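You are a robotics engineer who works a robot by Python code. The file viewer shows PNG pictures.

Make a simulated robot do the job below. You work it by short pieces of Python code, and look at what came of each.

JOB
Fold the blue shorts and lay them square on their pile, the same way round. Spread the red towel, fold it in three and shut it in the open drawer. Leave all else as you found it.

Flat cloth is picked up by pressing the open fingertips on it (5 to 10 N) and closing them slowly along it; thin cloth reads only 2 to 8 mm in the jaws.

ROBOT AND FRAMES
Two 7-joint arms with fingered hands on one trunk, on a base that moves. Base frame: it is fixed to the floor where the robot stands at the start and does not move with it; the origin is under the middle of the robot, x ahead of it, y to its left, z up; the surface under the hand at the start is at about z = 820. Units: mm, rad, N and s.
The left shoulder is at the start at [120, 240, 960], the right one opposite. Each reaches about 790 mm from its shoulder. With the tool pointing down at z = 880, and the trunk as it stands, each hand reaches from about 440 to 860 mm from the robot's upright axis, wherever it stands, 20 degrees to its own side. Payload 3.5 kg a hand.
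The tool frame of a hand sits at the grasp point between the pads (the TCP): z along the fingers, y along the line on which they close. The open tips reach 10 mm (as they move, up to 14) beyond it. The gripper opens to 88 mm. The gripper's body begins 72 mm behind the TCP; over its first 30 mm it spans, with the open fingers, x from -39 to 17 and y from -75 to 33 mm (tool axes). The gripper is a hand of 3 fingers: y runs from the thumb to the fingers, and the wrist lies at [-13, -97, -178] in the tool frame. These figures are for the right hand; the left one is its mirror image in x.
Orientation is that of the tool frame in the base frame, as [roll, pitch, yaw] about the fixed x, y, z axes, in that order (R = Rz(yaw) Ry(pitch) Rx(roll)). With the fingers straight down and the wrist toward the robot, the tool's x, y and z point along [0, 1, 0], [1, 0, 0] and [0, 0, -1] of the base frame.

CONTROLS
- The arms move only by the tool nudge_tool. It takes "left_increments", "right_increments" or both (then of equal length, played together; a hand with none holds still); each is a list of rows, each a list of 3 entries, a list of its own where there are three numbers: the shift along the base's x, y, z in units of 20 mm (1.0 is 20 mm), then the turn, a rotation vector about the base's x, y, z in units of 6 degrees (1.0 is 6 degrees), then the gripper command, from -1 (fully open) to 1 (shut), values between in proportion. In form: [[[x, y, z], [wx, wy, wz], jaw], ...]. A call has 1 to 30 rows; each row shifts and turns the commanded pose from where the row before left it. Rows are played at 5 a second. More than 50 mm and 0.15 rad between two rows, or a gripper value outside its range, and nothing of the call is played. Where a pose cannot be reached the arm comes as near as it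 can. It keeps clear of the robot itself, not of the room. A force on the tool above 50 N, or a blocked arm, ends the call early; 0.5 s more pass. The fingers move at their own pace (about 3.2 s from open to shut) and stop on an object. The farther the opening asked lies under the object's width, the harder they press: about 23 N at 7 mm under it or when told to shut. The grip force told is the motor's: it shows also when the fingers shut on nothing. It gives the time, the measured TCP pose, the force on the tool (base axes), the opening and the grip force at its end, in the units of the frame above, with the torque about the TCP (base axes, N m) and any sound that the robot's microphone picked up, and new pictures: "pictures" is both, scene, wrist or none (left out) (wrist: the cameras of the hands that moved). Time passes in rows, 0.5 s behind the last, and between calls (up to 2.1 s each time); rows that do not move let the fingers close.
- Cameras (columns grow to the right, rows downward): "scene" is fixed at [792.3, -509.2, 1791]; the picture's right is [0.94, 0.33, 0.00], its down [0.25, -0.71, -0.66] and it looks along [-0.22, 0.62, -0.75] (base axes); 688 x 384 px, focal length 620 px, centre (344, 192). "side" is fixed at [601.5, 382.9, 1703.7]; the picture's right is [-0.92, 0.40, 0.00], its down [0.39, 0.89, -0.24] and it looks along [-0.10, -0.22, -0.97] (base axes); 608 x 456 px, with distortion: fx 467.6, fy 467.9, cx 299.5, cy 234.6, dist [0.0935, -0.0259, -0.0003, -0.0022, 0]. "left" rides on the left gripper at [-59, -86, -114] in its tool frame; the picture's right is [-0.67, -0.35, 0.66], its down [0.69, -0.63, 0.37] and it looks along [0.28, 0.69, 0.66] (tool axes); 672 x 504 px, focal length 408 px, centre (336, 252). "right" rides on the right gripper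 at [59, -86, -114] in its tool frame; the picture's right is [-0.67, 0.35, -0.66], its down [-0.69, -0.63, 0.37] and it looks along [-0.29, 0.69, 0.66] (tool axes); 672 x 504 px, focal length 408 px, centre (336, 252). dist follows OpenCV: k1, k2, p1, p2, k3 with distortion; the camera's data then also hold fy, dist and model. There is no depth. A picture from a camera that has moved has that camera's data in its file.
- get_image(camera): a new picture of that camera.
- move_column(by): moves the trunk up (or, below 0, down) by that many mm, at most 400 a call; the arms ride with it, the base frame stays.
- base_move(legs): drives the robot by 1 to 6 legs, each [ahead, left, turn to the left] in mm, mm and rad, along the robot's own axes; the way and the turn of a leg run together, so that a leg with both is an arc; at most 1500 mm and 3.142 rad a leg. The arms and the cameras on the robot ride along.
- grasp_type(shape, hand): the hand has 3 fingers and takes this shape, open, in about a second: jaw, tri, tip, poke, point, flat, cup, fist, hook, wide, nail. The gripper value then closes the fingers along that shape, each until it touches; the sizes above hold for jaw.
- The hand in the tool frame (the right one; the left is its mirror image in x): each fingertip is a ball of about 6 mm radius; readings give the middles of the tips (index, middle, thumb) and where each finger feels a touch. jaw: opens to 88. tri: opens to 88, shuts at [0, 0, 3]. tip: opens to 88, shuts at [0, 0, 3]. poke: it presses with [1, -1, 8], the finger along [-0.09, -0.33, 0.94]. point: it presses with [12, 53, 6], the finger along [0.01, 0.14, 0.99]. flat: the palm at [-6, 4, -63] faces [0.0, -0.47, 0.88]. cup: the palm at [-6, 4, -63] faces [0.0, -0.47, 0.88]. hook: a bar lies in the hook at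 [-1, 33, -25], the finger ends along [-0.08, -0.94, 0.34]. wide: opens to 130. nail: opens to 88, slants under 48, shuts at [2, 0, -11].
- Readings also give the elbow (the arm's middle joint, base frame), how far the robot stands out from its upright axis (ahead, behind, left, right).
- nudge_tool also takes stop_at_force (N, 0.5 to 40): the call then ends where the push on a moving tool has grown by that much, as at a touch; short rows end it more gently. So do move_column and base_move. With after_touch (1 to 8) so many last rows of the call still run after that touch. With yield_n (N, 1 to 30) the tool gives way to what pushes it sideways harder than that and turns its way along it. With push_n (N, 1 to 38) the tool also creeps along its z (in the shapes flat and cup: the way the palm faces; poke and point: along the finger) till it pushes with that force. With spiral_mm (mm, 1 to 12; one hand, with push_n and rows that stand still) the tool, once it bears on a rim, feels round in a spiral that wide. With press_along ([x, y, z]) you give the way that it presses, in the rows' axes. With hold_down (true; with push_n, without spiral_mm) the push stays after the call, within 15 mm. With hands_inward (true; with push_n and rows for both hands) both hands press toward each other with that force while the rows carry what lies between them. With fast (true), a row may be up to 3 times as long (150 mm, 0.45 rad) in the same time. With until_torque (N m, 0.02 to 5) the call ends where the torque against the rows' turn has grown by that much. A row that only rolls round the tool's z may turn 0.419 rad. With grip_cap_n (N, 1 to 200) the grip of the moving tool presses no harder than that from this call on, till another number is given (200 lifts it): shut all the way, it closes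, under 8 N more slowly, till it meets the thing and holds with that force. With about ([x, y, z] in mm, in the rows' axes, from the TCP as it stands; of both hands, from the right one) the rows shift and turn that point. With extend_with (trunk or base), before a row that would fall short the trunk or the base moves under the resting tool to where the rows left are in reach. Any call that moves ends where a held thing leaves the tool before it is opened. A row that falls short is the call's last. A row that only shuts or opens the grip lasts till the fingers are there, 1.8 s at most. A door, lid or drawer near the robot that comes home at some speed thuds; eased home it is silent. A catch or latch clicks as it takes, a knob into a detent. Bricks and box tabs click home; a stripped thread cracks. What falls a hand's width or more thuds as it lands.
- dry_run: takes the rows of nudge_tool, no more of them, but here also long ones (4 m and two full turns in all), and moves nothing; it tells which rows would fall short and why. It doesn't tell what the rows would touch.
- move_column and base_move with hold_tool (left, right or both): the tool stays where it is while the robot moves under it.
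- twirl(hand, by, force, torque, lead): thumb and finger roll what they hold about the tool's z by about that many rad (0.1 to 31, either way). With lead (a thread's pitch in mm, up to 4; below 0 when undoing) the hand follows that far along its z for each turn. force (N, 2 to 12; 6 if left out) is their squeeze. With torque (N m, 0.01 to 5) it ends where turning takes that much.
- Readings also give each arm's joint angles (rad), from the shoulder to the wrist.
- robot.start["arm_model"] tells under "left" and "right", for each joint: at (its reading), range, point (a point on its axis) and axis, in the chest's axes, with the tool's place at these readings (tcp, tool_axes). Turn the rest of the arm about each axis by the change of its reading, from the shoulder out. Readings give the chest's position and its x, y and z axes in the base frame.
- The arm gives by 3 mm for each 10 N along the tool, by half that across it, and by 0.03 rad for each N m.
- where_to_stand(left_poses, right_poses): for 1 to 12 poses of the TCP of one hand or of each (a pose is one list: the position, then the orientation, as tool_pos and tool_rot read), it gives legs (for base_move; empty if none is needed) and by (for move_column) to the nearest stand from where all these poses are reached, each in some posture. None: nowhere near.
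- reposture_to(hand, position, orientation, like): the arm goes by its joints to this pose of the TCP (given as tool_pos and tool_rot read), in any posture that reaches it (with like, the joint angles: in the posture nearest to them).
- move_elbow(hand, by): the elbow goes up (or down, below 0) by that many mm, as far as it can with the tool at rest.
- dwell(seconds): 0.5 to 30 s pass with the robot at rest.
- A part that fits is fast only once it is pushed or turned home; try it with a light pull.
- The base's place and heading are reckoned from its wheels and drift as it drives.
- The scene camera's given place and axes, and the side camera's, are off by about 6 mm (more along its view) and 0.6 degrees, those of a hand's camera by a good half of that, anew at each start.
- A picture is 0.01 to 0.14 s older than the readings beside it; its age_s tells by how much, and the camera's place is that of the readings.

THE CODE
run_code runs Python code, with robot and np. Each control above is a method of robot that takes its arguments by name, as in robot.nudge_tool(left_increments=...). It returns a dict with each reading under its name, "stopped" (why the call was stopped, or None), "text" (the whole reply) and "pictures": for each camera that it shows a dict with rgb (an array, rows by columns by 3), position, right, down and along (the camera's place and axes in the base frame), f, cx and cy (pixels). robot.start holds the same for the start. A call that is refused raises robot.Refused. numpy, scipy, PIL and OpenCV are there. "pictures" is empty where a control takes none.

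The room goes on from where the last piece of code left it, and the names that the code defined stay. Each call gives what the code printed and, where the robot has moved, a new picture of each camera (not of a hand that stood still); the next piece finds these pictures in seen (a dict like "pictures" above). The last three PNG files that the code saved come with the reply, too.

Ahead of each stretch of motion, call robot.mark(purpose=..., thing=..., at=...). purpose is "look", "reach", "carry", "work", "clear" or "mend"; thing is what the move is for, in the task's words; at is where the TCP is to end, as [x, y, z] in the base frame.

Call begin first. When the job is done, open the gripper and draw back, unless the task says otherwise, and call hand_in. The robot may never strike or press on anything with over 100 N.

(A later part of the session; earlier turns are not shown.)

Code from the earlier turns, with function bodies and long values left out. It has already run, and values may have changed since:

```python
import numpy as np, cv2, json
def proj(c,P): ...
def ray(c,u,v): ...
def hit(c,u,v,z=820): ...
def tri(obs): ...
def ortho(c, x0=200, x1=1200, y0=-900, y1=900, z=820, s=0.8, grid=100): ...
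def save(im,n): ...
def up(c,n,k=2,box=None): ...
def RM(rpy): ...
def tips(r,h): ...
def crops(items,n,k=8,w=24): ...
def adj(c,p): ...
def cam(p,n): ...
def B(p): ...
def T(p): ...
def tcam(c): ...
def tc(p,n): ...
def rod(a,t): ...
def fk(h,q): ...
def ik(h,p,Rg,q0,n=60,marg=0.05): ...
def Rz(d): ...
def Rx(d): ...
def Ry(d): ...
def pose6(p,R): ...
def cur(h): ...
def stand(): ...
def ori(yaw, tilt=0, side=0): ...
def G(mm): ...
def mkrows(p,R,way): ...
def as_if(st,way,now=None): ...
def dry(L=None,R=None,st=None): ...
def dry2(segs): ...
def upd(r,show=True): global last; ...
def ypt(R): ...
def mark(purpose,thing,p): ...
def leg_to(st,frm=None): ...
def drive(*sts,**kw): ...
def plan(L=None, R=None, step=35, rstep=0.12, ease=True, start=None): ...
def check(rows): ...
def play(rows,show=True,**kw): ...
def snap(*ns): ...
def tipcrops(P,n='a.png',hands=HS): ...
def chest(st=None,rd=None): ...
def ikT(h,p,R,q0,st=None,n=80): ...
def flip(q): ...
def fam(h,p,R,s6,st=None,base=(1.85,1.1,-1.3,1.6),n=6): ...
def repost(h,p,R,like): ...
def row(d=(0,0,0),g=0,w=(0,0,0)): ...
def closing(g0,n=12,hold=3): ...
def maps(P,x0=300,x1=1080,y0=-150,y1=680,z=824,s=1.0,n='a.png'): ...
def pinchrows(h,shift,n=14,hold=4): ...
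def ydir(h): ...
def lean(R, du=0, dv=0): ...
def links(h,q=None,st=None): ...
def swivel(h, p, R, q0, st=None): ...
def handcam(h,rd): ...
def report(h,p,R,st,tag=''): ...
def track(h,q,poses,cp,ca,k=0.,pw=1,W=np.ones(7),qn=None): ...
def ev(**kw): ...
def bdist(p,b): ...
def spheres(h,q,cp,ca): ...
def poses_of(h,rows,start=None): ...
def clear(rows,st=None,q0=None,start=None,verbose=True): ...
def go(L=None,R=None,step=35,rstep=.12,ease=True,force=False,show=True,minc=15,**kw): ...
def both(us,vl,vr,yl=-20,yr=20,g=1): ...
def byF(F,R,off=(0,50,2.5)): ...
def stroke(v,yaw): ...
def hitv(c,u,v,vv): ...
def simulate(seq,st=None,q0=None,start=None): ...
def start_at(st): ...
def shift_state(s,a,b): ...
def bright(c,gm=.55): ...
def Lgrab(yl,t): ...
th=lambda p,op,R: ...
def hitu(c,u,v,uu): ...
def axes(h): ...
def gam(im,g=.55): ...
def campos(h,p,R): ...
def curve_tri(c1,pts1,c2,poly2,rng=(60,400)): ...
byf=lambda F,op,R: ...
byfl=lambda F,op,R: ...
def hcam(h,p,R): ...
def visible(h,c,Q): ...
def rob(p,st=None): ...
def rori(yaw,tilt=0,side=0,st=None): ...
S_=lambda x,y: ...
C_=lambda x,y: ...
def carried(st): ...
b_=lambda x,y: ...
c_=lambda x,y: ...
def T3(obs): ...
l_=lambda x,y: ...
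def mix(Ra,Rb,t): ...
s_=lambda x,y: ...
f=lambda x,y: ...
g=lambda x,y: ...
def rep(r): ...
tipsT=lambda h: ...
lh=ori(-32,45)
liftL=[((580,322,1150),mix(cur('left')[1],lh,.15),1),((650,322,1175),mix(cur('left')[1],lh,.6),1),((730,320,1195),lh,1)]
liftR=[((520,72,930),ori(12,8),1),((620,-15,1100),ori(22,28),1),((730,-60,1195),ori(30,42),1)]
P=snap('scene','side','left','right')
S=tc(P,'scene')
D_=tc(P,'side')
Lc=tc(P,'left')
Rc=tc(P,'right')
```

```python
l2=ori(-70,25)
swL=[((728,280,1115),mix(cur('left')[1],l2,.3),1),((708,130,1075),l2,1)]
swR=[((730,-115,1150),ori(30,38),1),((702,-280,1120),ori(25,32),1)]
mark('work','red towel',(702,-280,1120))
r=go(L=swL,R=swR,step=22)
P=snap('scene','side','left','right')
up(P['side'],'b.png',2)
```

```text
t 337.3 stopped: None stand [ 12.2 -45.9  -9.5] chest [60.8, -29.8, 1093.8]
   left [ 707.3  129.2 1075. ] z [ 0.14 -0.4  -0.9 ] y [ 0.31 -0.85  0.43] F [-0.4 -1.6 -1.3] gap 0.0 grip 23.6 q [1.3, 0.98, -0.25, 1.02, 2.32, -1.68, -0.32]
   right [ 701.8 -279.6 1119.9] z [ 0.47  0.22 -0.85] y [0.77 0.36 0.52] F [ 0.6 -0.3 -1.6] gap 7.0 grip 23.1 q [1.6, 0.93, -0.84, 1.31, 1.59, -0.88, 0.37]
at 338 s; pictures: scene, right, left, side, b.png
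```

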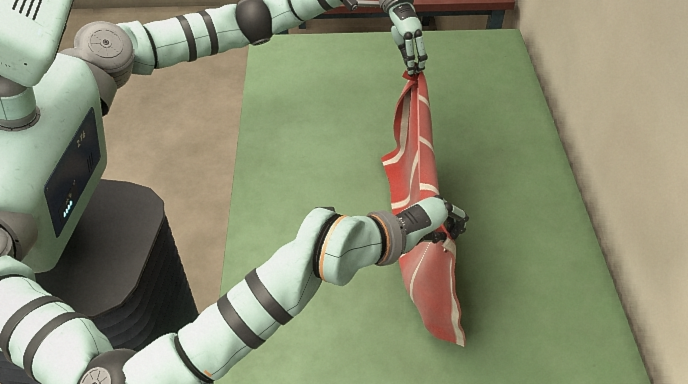

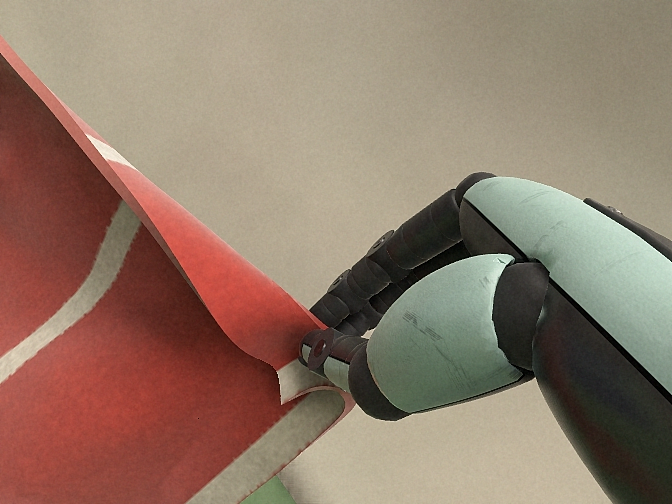

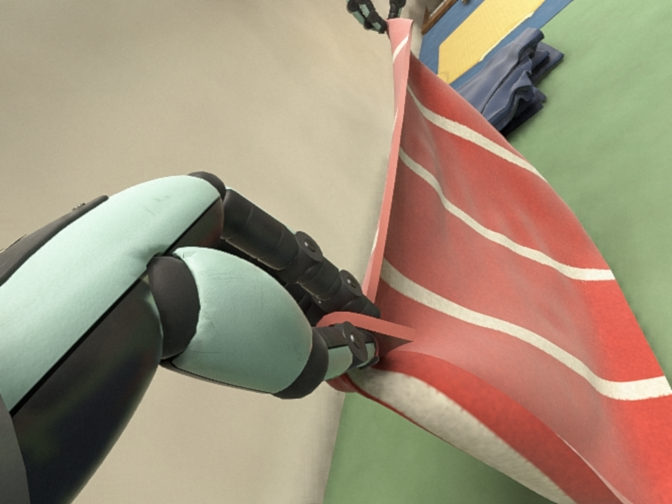

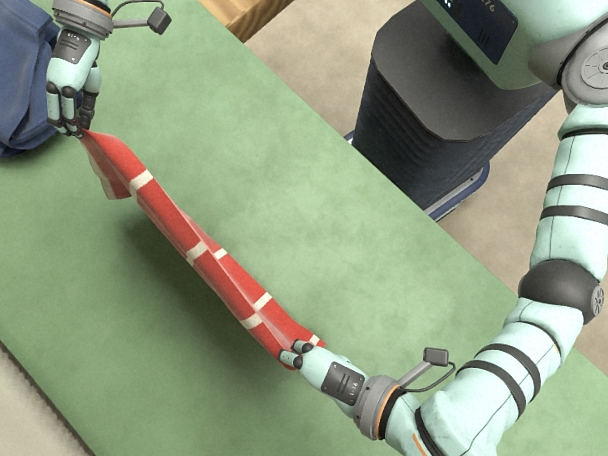

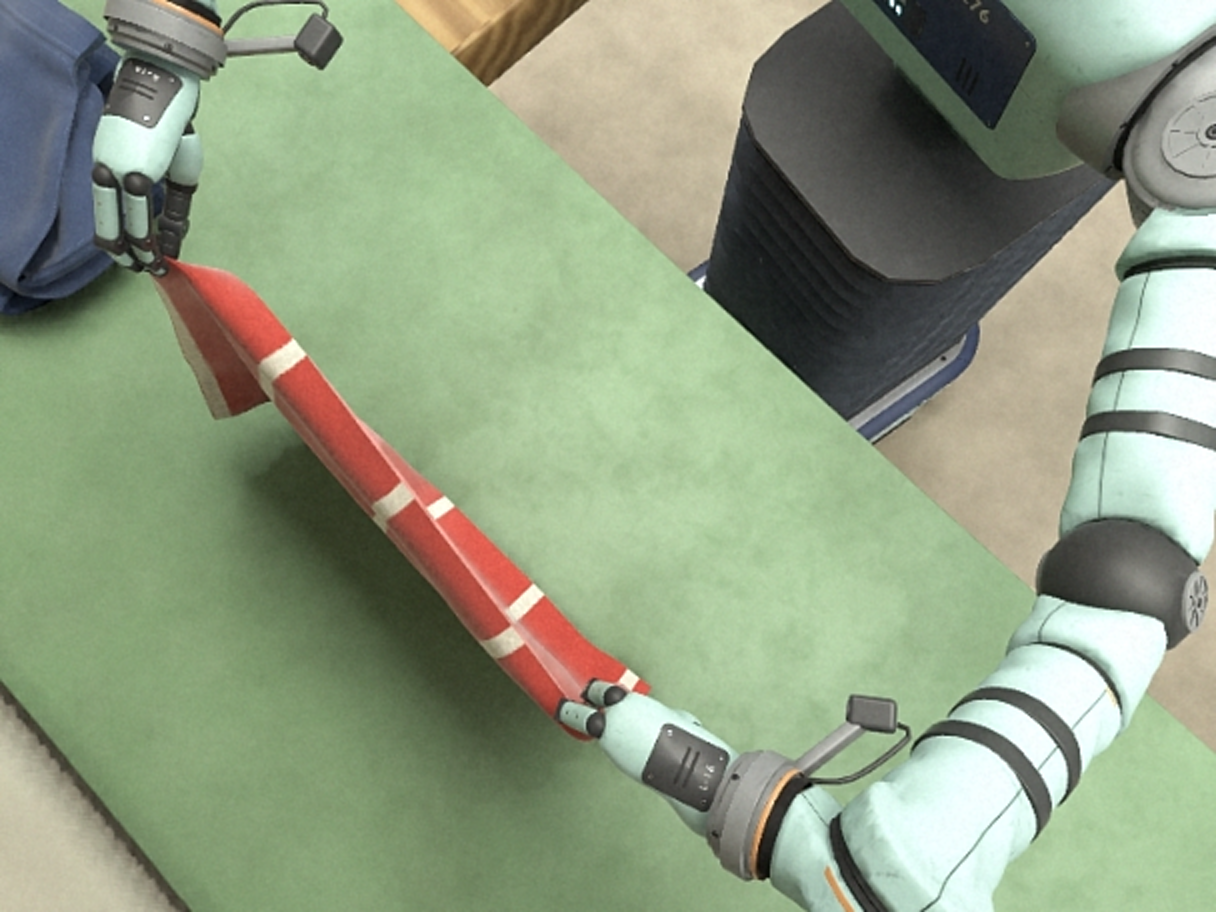

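```python
S=tc(P,'scene'); D_=tc(P,'side'); Lc=tc(P,'left')
print('B',T3([(S,382,161),(D_,325,344)]))
print('s2',T3([(S,391,191),(D_,269,295)]), hit(D_,269,295,824), hit(D_,225,250,824))
print('s3',T3([(Lc,613,274),(D_,225,250)]))
print('C',T3([(S,464,346),(D_,108,198)]))
up(gam(P['scene']['rgb'],.8),'a.png',4,(340,40,500,360)); up(gam(P['left']['rgb'],.8),'c.png',1.6)
```

```text
B (array([660., 164., 816.]), array([1.8, 1.8]))
s2 (array([670.,  34., 865.]), array([1.9, 1.9])) [670.88338236  28.16564228 824.        ] [671.81253918 -93.07938519 824.        ]
s3 (array([672., -91., 831.]), array([0.3, 0.3]))
C (array([ 759., -304.,  868.]), array([0.5, 0.5]))
at 338 s; pictures: a.png, c.png
```

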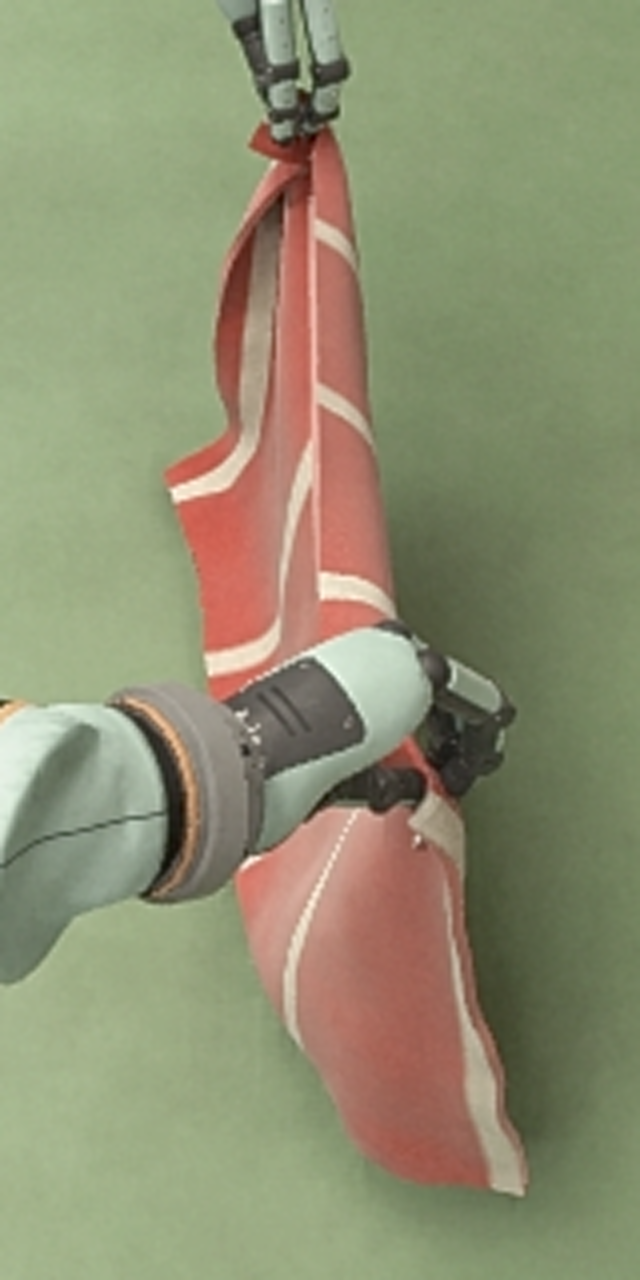

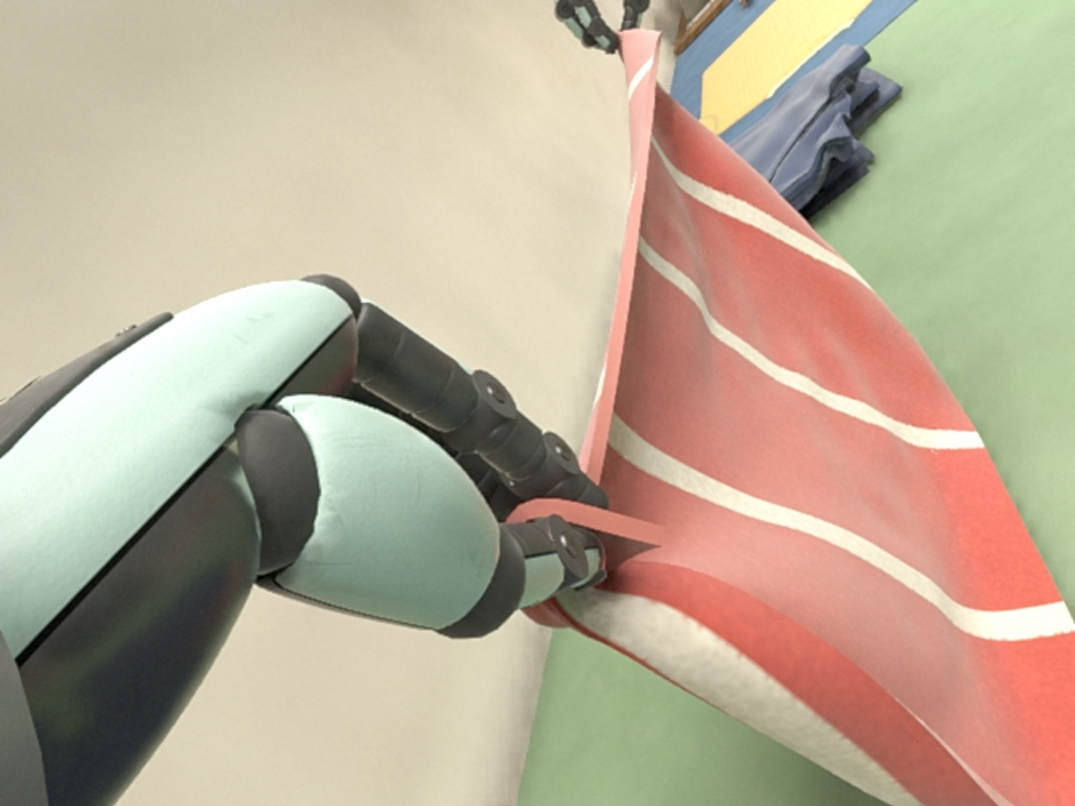

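```python
mark('work','red towel',(490,-292,1050))
r=drive((-48,-46,-9.5))
le=ori(-100,5); l2=cur('left')[1]
r=go(L=[((570,130,1080),mix(l2,le,.3),1),((485,130,1050),mix(l2,le,.6),1)],R=[((575,-286,1085),ori(22,26),1),((495,-290,1040),ori(20,18),1)],step=22)
P=snap('scene','side','left','right')
up(P['side'],'b.png',2)
```

```text
t 340.1 stopped: None stand [-47.5 -48.2  -9.9] chest [6.1, -51.0, 1093.7]
   left [ 649.5  128.3 1074.6] z [ 0.14 -0.4  -0.9 ] y [ 0.31 -0.85  0.43] F [ 0.2 -1.4 -2.2] gap 0.0 grip 23.5 q [1.31, 0.98, -0.25, 1.02, 2.32, -1.69, -0.32]
   right [ 643.  -280.5 1118.6] z [ 0.47  0.22 -0.85] y [0.77 0.36 0.52] F [ 0.9  1.4 -0.8] gap 7.0 grip 23.1 q [1.6, 0.93, -0.84, 1.31, 1.58, -0.88, 0.37]
t 343.4 stopped: None stand [-47.4 -48.2  -9.9] chest [4.8, -51.5, 1093.8]
   left [ 483.7  130.2 1050.9] z [ 0.03 -0.23 -0.97] y [ 0.03 -0.97  0.23] F [-1.3 -2.5 -1.3] gap 0.0 grip 22.9 q [0.96, 1.25, -0.17, 1.7, 2.6, -1.78, -0.16]
   right [ 494.1 -290.1 1040.5] z [ 0.29  0.1  -0.95] y [0.89 0.33 0.31] F [ 1.4  0.8 -0.2] gap 7.2 grip 22.7 q [1.45, 1.29, -0.9, 1.99, 1.48, -1.1, 0.97]
at 344 s; pictures: scene, right, left, side, b.png
```

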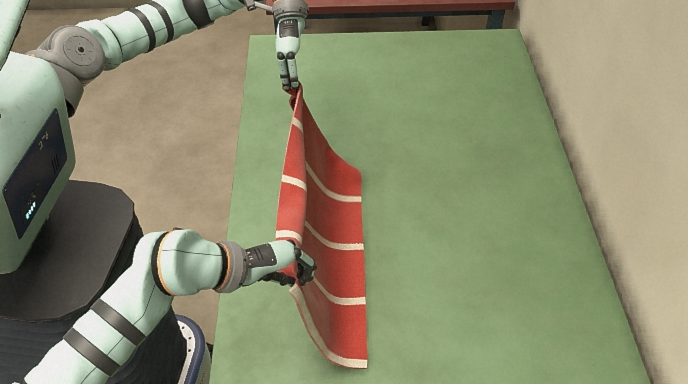

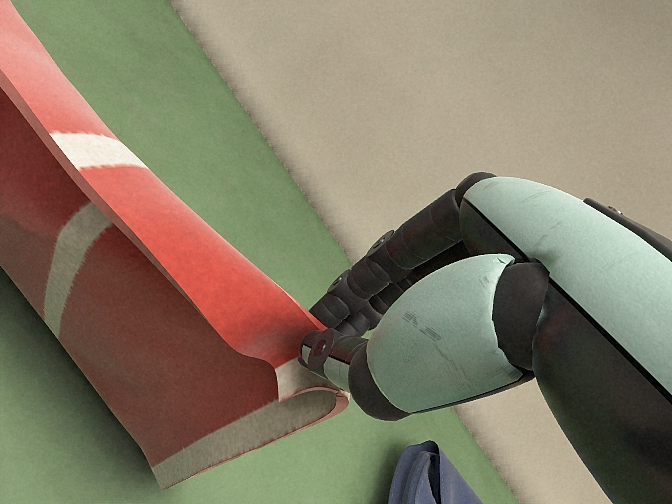

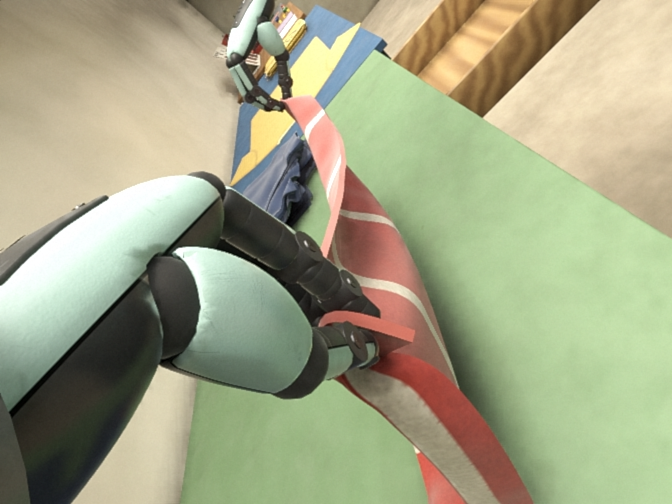

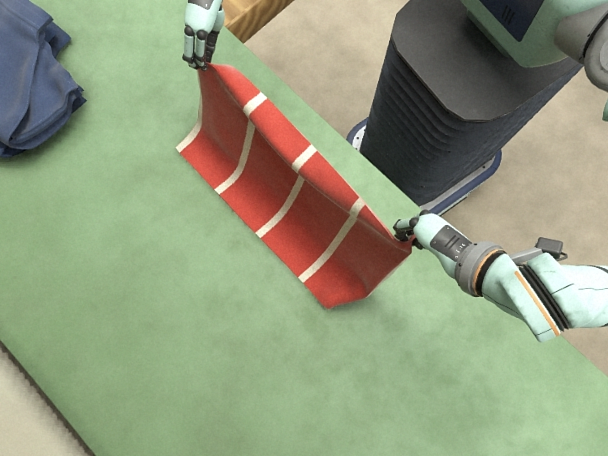

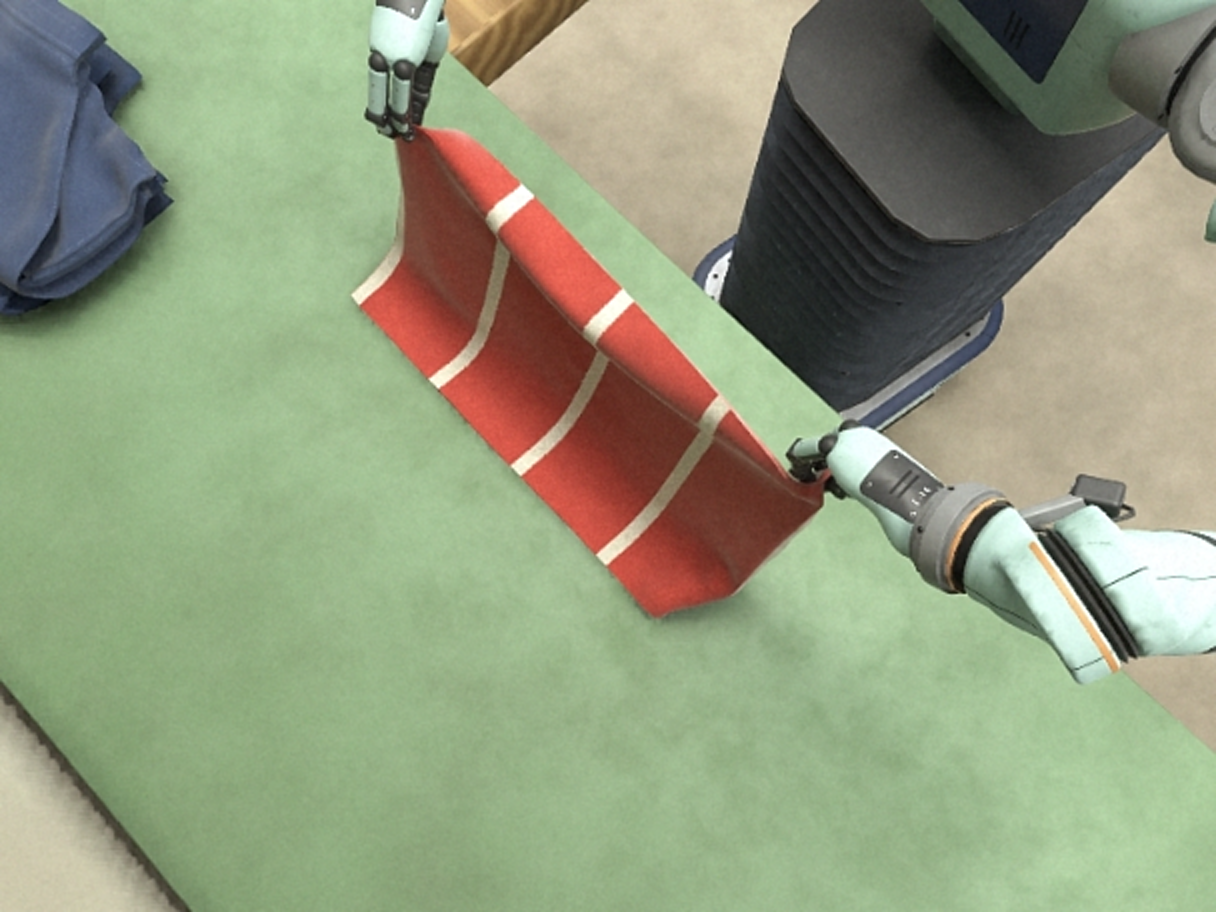

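```python
S=tc(P,'scene'); D_=tc(P,'side')
print('C',T3([(S,367,368),(D_,176,148)]),'B fold',T3([(S,361,173),(D_,329,308)]))
l3=cur('left')[1]; le=ori(-100,5)
layL=[((420,130,960),mix(l3,le,.6),1),((368,130,868),le,1)]
layR=[((415,-294,945),ori(20,8),1),((362,-297,848),ori(20,0),1)]
q,s=simulate([('lay',layL,layR)]); print(check(plan(layL,layR)))
for yw,sd in [(-80,0),(-80,8),(-70,8),(-60,8)]:
    Rc_=ori(yw,0,sd); pC=byfl((592,-302,830),46,Rc_)
    toC=[((385,120,950),le,G(46)),((500,-100,950),mix(le,Rc_,.6),G(46)),(pC,Rc_,G(46))]
    simulate([('toC',toC,None)],q0=q,start=s); print(pC.round(),check(plan(layL+toC,layR+[layR[-1]]*3)))
```

```text
C (array([ 601., -316.,  824.]), array([0.6, 0.6])) B fold (array([611., 123., 824.]), array([3.3, 3.3]))
lay
  clr left (121, 'fore1', 'table', 8) elbow end [196. 426. 963.] q [0.39, 1.14, -0.09, 2.12, 2.31, -1.66, -0.37] margin 0.26 err 0
  clr right (115, 'cuff', 'table', 8) elbow end [ 112. -574. 1071.] q [1.1, 1.36, -1.07, 2.33, 1.19, -1.14, 1.21] margin 0.19 err 0
(True, 'every row is in reach')
toC
  clr left (63, 'cuff', 'table', 17) elbow end [346.  58. 994.] q [1.44, 0.11, -0.85, 0.73, 1.57, -1.21, -0.19] margin 0.12 err 119
[ 585. -274.  833.] (False, 'left hand would fall short: row 24, 25 (row 24: the arm is stretched; short by 15.0 mm and 0.0 rad; the last pose is in reach with the trunk moved by -150.0 mm; with extend_with the robot looks for a place from which the rows are in reach)')
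toC
  clr left (89, 'cam', 'table', 17) elbow end [ 317.  -22. 1067.] q [1.72, -0.12, -0.64, 0.06, 1.57, -1.04, -0.67] margin 0.03 err 5
[ 585. -274.  833.] (False, 'left hand would fall short: row 25 (row 25: the arm is stretched; short by 5.0 mm and 0.0 rad; the last pose is in reach with the trunk moved by -100.0 mm; with extend_with the robot looks for a place from which the rows are in reach)')
toC
  clr left (91, 'cam', 'table', 17) elbow end [ 337.   18. 1028.] q [1.57, 0.01, -0.78, 0.51, 1.35, -1.08, -0.13] margin 0.36 err 0
[ 580. -276.  833.] (True, 'every row is in reach')
toC
  clr left (91, 'cam', 'table', 17) elbow end [ 339.   25. 1021.] q [1.54, 0.03, -0.86, 0.64, 1.21, -1.1, 0.22] margin 0.36 err 0
[ 575. -278.  833.] (True, 'every row is in reach')
at 348 s; pictures: scene, side
```

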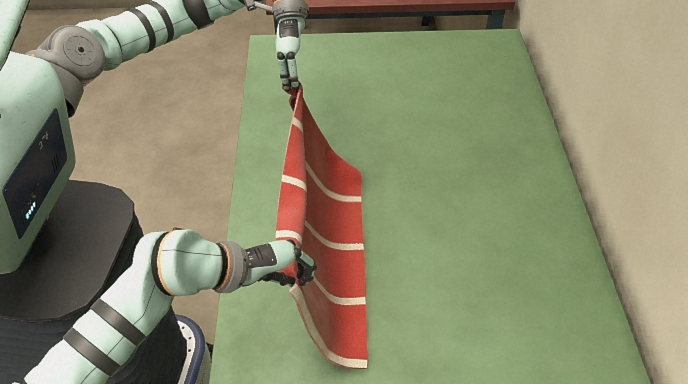

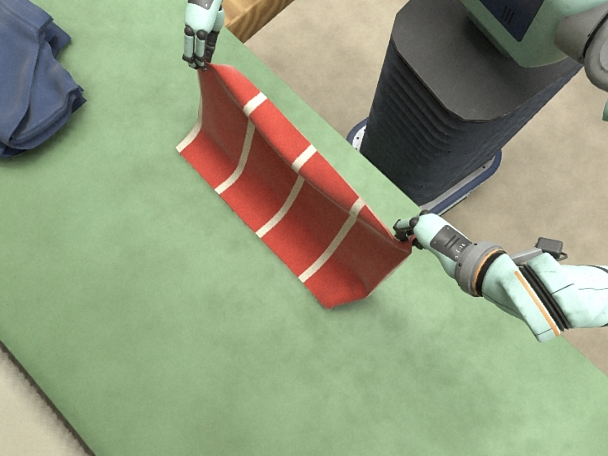

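```python
layL=[((425,132,960),mix(l3,le,.6),1),((368,135,862),le,1)]
layR=[((428,-292,945),ori(20,8),1),((368,-292,846),ori(20,0),1)]
mark('work','red towel',(368,-292,846))
r=go(L=layL,R=layR,step=24)
P=snap('scene','side','left','right')
up(P['side'],'b.png',2)
```

```text
t 351.0 stopped: None stand [-47.4 -48.2  -9.9] chest [4.0, -51.8, 1094.6]
   left [368.  135.1 862.2] z [-0.02 -0.09 -1.  ] y [-0.17 -0.98  0.09] F [-0.2 -0.6 -1.6] gap 0.0 grip 23.1 q [0.36, 1.12, -0.06, 2.11, 2.3, -1.69, -0.38]
   right [ 367.  -291.6  846.3] z [ 0.  0. -1.] y [0.94 0.34 0.  ] F [1.6 1.2 1.7] gap 7.0 grip 22.9 q [1.1, 1.33, -1.07, 2.31, 1.18, -1.16, 1.22]
at 352 s; pictures: scene, right, left, side, b.png
```

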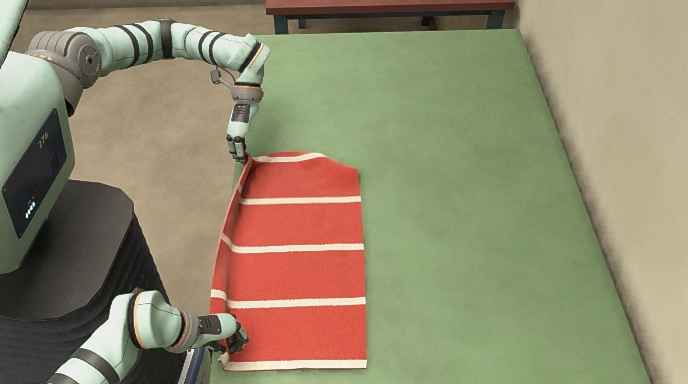

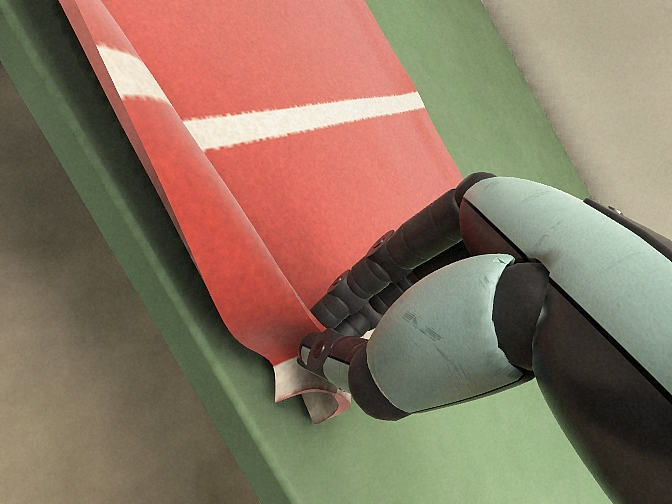

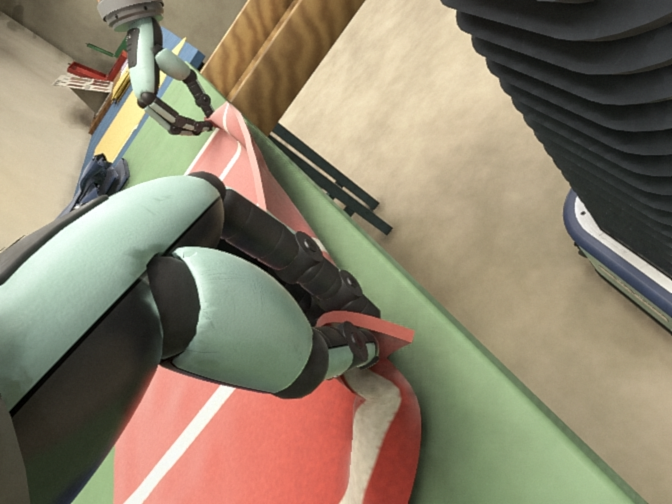

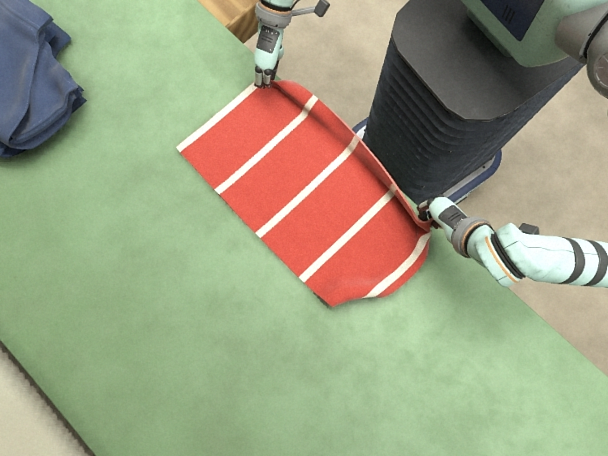

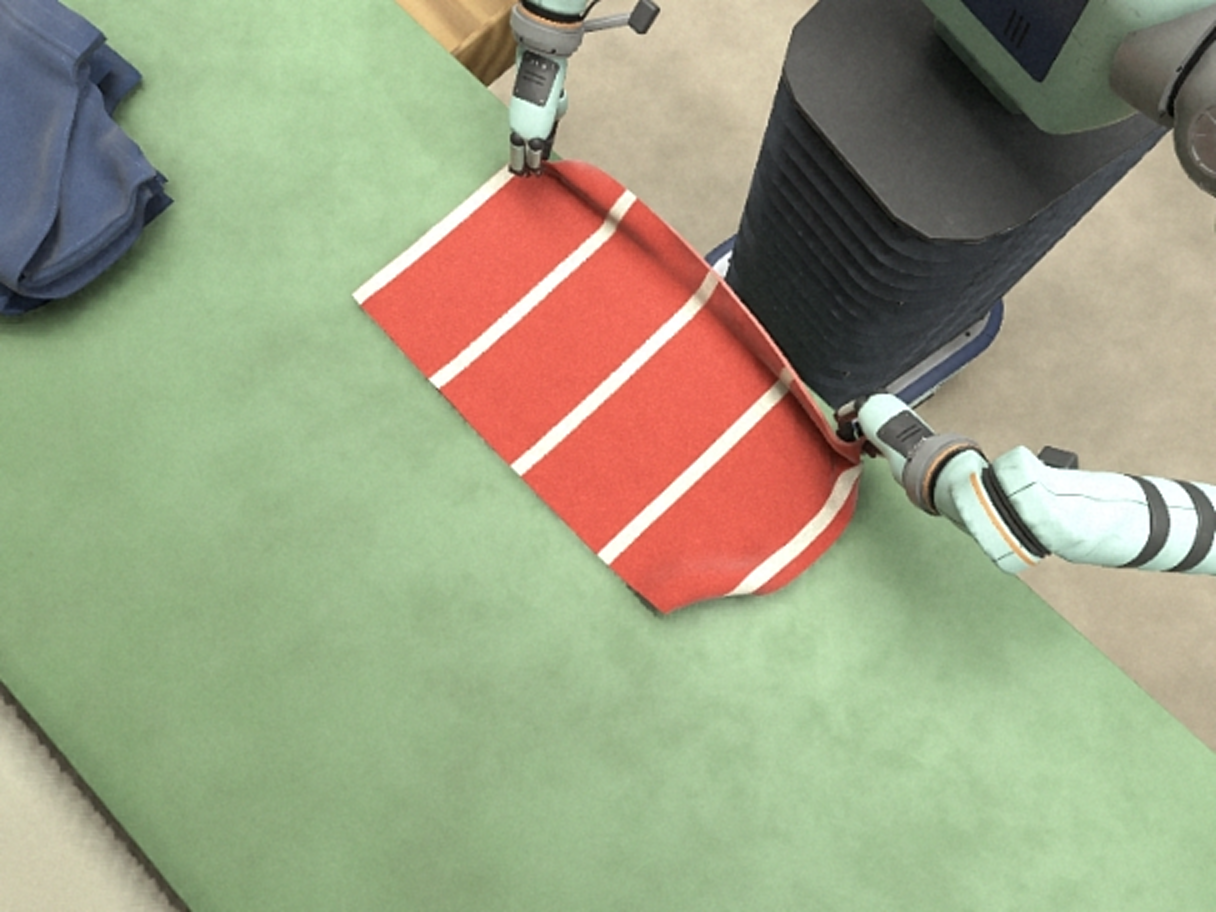

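```python
Rc_=ori(-64,0,5); op=46
Cc=np.array([600,-326,830.])
pC=byfl(Cc+[-20,10,0],op,Rc_); print(pC)
p0=cur('left')[0]
mark('clear','red towel',p0+[-6,0,60])
rows={'left':[row(g=x) for x in (.7,.4,.15,G(op),G(op),G(op))]}
r=play(rows,show=False)
toC=[(p0+[-8,0,45],le,G(op)),((385,100,950),le,G(op)),((490,-120,945),mix(le,Rc_,.7),G(op)),((pC[0],pC[1],864),Rc_,G(op))]
mark('reach','red towel',pC)
r=go(L=toC)
P=snap('scene','side','left','right')
print(tipsT('left').round(1))
c=tc(P,'left'); save(np.hstack([ortho(c,480,680,-400,-200,824,4,20),ortho(tc(P,'side'),480,680,-400,-200,824,4,20)]),'a.png')
```

```text
[ 565.26148383 -290.92299837  832.81427261]
t 360.0 stopped: None stand [-47.4 -48.2  -9.9] chest [5.4, -52.4, 1092.9]
   left [ 566.4 -290.1  862.6] z [ 0.08  0.04 -1.  ] y [ 0.44 -0.9  -0.  ] F [-2.  -1.7 -2.8] gap 44.2 grip 0.1 q [1.59, 0.03, -0.81, 0.63, 1.33, -1.17, 0.16]
   right [ 367.1 -292.4  846.3] z [ 0.  0. -1.] y [0.94 0.34 0.  ] F [ 1.2 -0.2 -0.4] gap 7.0 grip 23.1 q [1.1, 1.33, -1.06, 2.32, 1.18, -1.16, 1.22]
[[ 574.5 -317.9  858.2]
 [ 587.6 -312.3  860.7]
 [ 553.3 -263.3  860.7]]
at 360 s; pictures: scene, left, side, a.png
```

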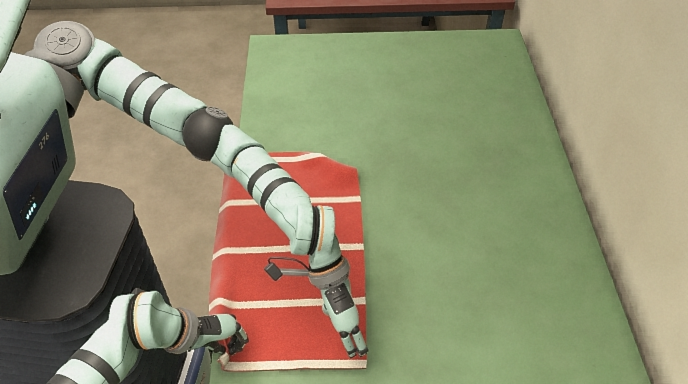

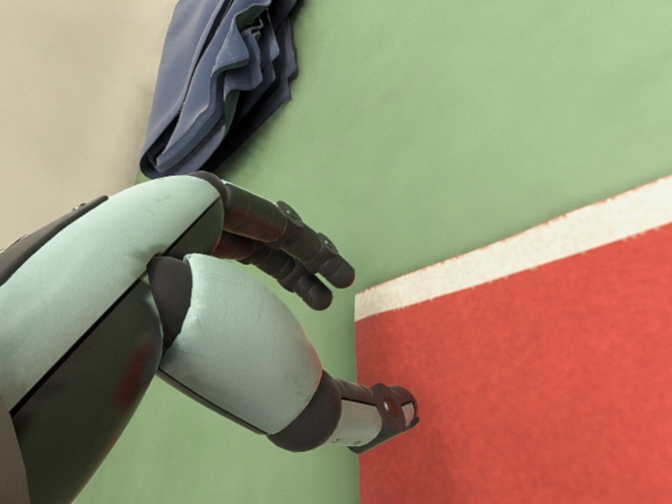

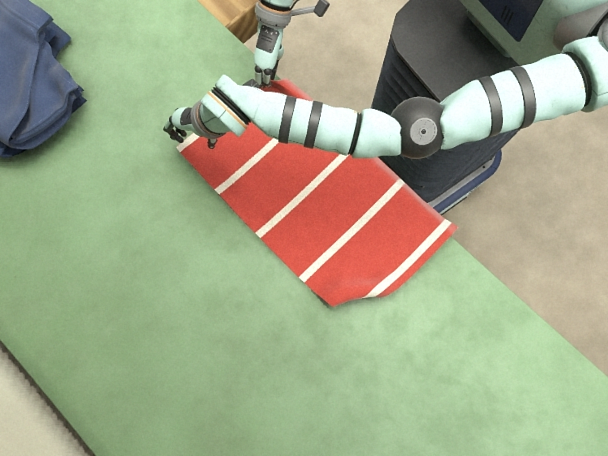

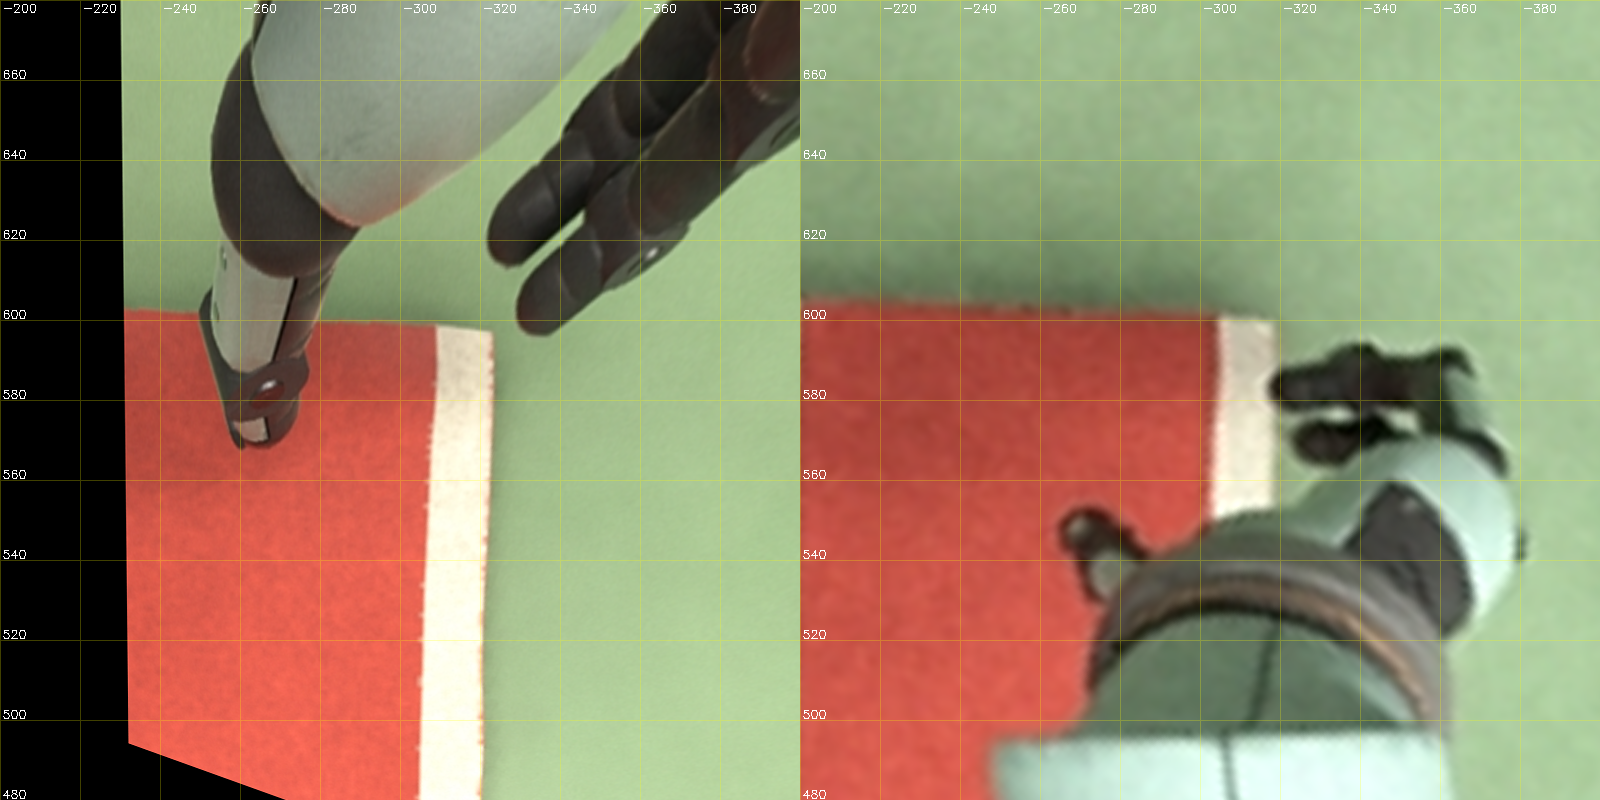

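```python
Rc2=ori(-64,0,3)
mark('reach','red towel',(568,-287,833))
r=go(L=[((568,-287,840),Rc2,G(op))],step=12,show=False)
r=play({'left':[row(g=G(op))]*4},push_n=8,show=False); print(cur('left')[0].round(1),r['left_ft_force'],tipsT('left').round(1))
r=play({'left':pinchrows('left',-16*ydir('left'),n=12,hold=3)},push_n=8)
P=snap('scene','side','left'); up(P['left'],'c.png',1.5)
```

```text
[ 567.6 -287.6  830.5] [-1.2, -0.3, 6.3] [[ 574.6 -314.8  827.2]
 [ 588.7 -309.8  828.3]
 [ 554.5 -260.8  828.6]]
t 365.4 stopped: None stand [-47.4 -48.2  -9.9] chest [4.5, -52.6, 1093.0]
   left [ 560.3 -274.1  829.2] z [ 0.05  0.02 -1.  ] y [ 0.44 -0.9   0.01] F [-0.5 -3.5  7.3] gap 11.1 grip 23.6 q [1.48, 0.08, -0.82, 0.74, 1.3, -1.15, 0.17]
   right [ 366.6 -292.3  846.7] z [ 0.  0. -1.] y [0.94 0.34 0.  ] F [ 3.  -0.3 -1.2] gap 7.0 grip 22.8 q [1.1, 1.33, -1.06, 2.32, 1.18, -1.16, 1.22]
at 365 s; pictures: scene, left, side, c.png
```

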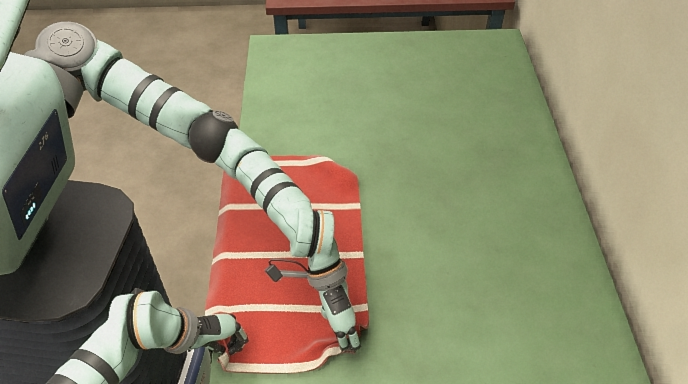

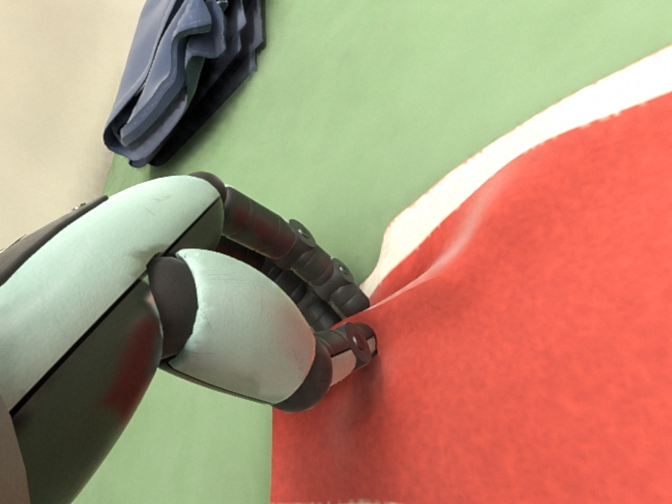

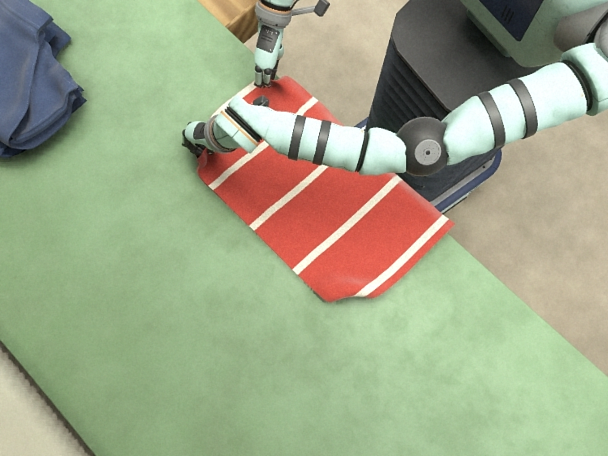

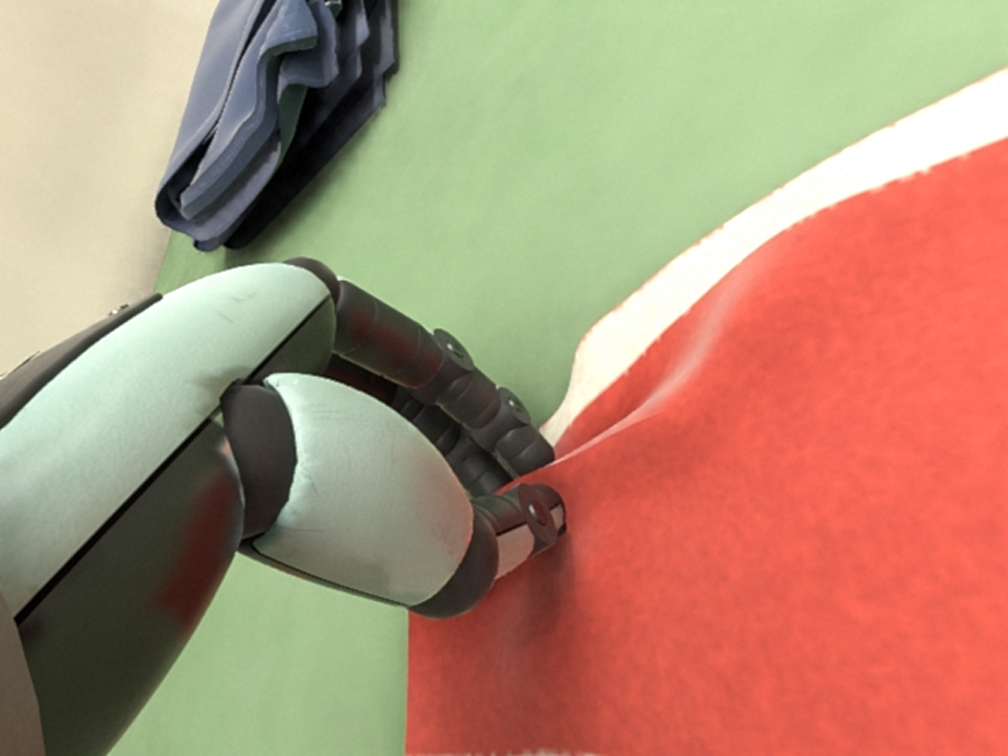

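```python
st=stand(); print(st)
def pair(x,y,z,half,ang=0,st=None):
    d=Rz(ang)@np.array([0,half,0.]); c=np.array([x,y,z],float)
    return rob(c+d,st),rob(c-d,st)
l0,r0=cur('left')[1],cur('right')[1]
for X,tl,yr in [(800,62,30),(815,70,25),(790,60,40)]:
    lh=rori(-10,tl); rh=rori(yr,tl)
    a=pair(560,-125,980,98,-72); b=pair(650,-50,1190,104,-38); c=pair(X,0,1345,110,0)
    liftL=[(a[0],mix(l0,lh,.15),1),(b[0],mix(l0,lh,.55),1),(c[0],lh,1)]
    liftR=[(a[1],ori(25,10),1),(b[1],mix(ori(40,10),rh,.55),1),(c[1],rh,1)]
    print(X,[np.round(x) for x in a+b+c])
    simulate([('lift',liftL,liftR)]); print(check(plan(liftL,liftR)))
```

```text
[-47.39201229 -48.20059306  -9.90543566]
800 [array([ 580., -254.,  980.]), array([ 386., -281.,  980.]), array([ 661., -140., 1190.]), array([ 507., -279., 1190.]), array([ 760.,  -77., 1345.]), array([ 722., -294., 1345.])]
lift
  clr left (105, 'cam', 'table', 0) elbow end [ 376.  133. 1180.] q [1.91, 0.53, -0.5, 0.74, 0.58, -0.68, 0.67] margin 0.50 err 0
  clr right (124, 'cuff', 'table', 0) elbow end [ 282. -354. 1210.] q [2.01, 0.56, -0.49, 0.38, 1.77, -0.59, -0.49] margin 0.15 err 0
(True, 'every row is in reach')
815 [array([ 580., -254.,  980.]), array([ 386., -281.,  980.]), array([ 661., -140., 1190.]), array([ 507., -279., 1190.]), array([ 774.,  -80., 1345.]), array([ 737., -297., 1345.])]
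lift
  clr left (105, 'cam', 'table', 0) elbow end [ 378.  122. 1165.] q [1.87, 0.47, -0.42, 0.68, 0.31, -0.46, 0.7] margin 0.50 err 0
  clr right (124, 'cuff', 'table', 0) elbow end [ 287. -359. 1191.] q [1.95, 0.56, -0.63, 0.47, 1.8, -0.3, -0.56] margin 0.15 err 0
(True, 'every row is in reach')
790 [array([ 580., -254.,  980.]), array([ 386., -281.,  980.]), array([ 661., -140., 1190.]), array([ 507., -279., 1190.]), array([ 750.,  -76., 1345.]), array([ 712., -292., 1345.])]
lift
  clr left (106, 'cam', 'table', 0) elbow end [ 377.  140. 1179.] q [1.9, 0.55, -0.51, 0.81, 0.63, -0.77, 0.7] margin 0.50 err 0
  clr right (124, 'cuff', 'table', 0) elbow end [ 277. -341. 1229.] q [2.08, 0.52, -0.35, 0.17, 2.06, -0.87, -0.75] margin 0.13 err 40
(False, 'right hand would fall short: row 21 (row 21: the arm is stretched; short by 12.0 mm and 0.017 rad; no clear posture reaches the last pose from here; it does with the base 100.0 mm ahead and 0.0 to the left; with extend_with the robot looks for a place from which the rows are in reach)')
at 365 s; pictures: scene, side
```

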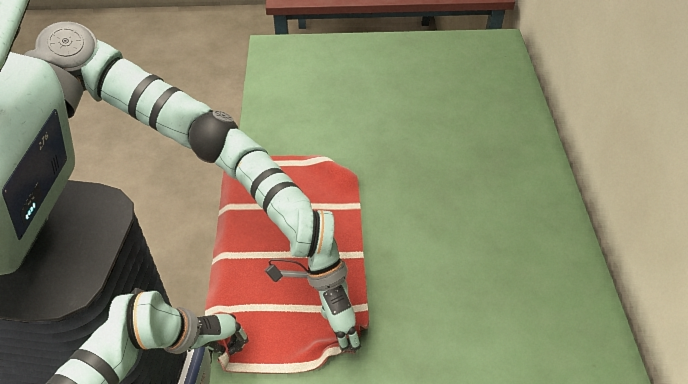

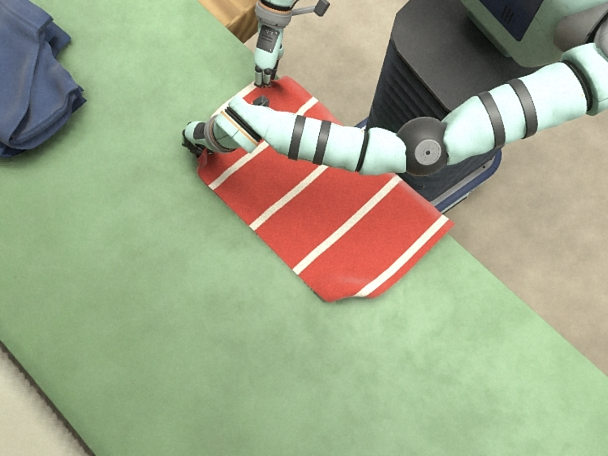

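```python
lh=rori(-10,65); rh=rori(30,65)
a=pair(565,-125,985,98,-76); b=pair(655,-50,1195,104,-42); c=pair(802,0,1350,109,0)
liftL=[(a[0],mix(l0,lh,.12),1),(b[0],mix(l0,lh,.52),1),(c[0],lh,1)]
liftR=[(a[1],ori(25,8),1),(b[1],mix(ori(40,10),rh,.52),1),(c[1],rh,1)]
mark('work','red towel',c[1])
r=go(L=liftL,R=liftR,step=28,rstep=.09)
P=snap('scene','side','left','right')
up(P['scene'],'a.png',2); up(P['side'],'b.png',2)
```

```text
t 371.9 stopped: None stand [-47.4 -48.2  -9.9] chest [5.8, -51.6, 1093.3]
   left [ 762.6  -77.6 1345.4] z [ 0.85 -0.31 -0.43] y [ 0.4  -0.15  0.9 ] F [ 0.3 -3.2 -2.3] gap 6.7 grip 22.5 q [1.87, 0.52, -0.45, 0.79, 0.49, -0.65, 0.69]
   right [ 726.7 -293.9 1349.5] z [ 0.85  0.31 -0.42] y [0.4  0.14 0.91] F [ 2.2 -0.4 -0.7] gap 6.5 grip 23.1 q [1.98, 0.55, -0.45, 0.42, 1.77, -0.54, -0.55]
at 373 s; pictures: scene, right, left, side, a.png, b.png
```

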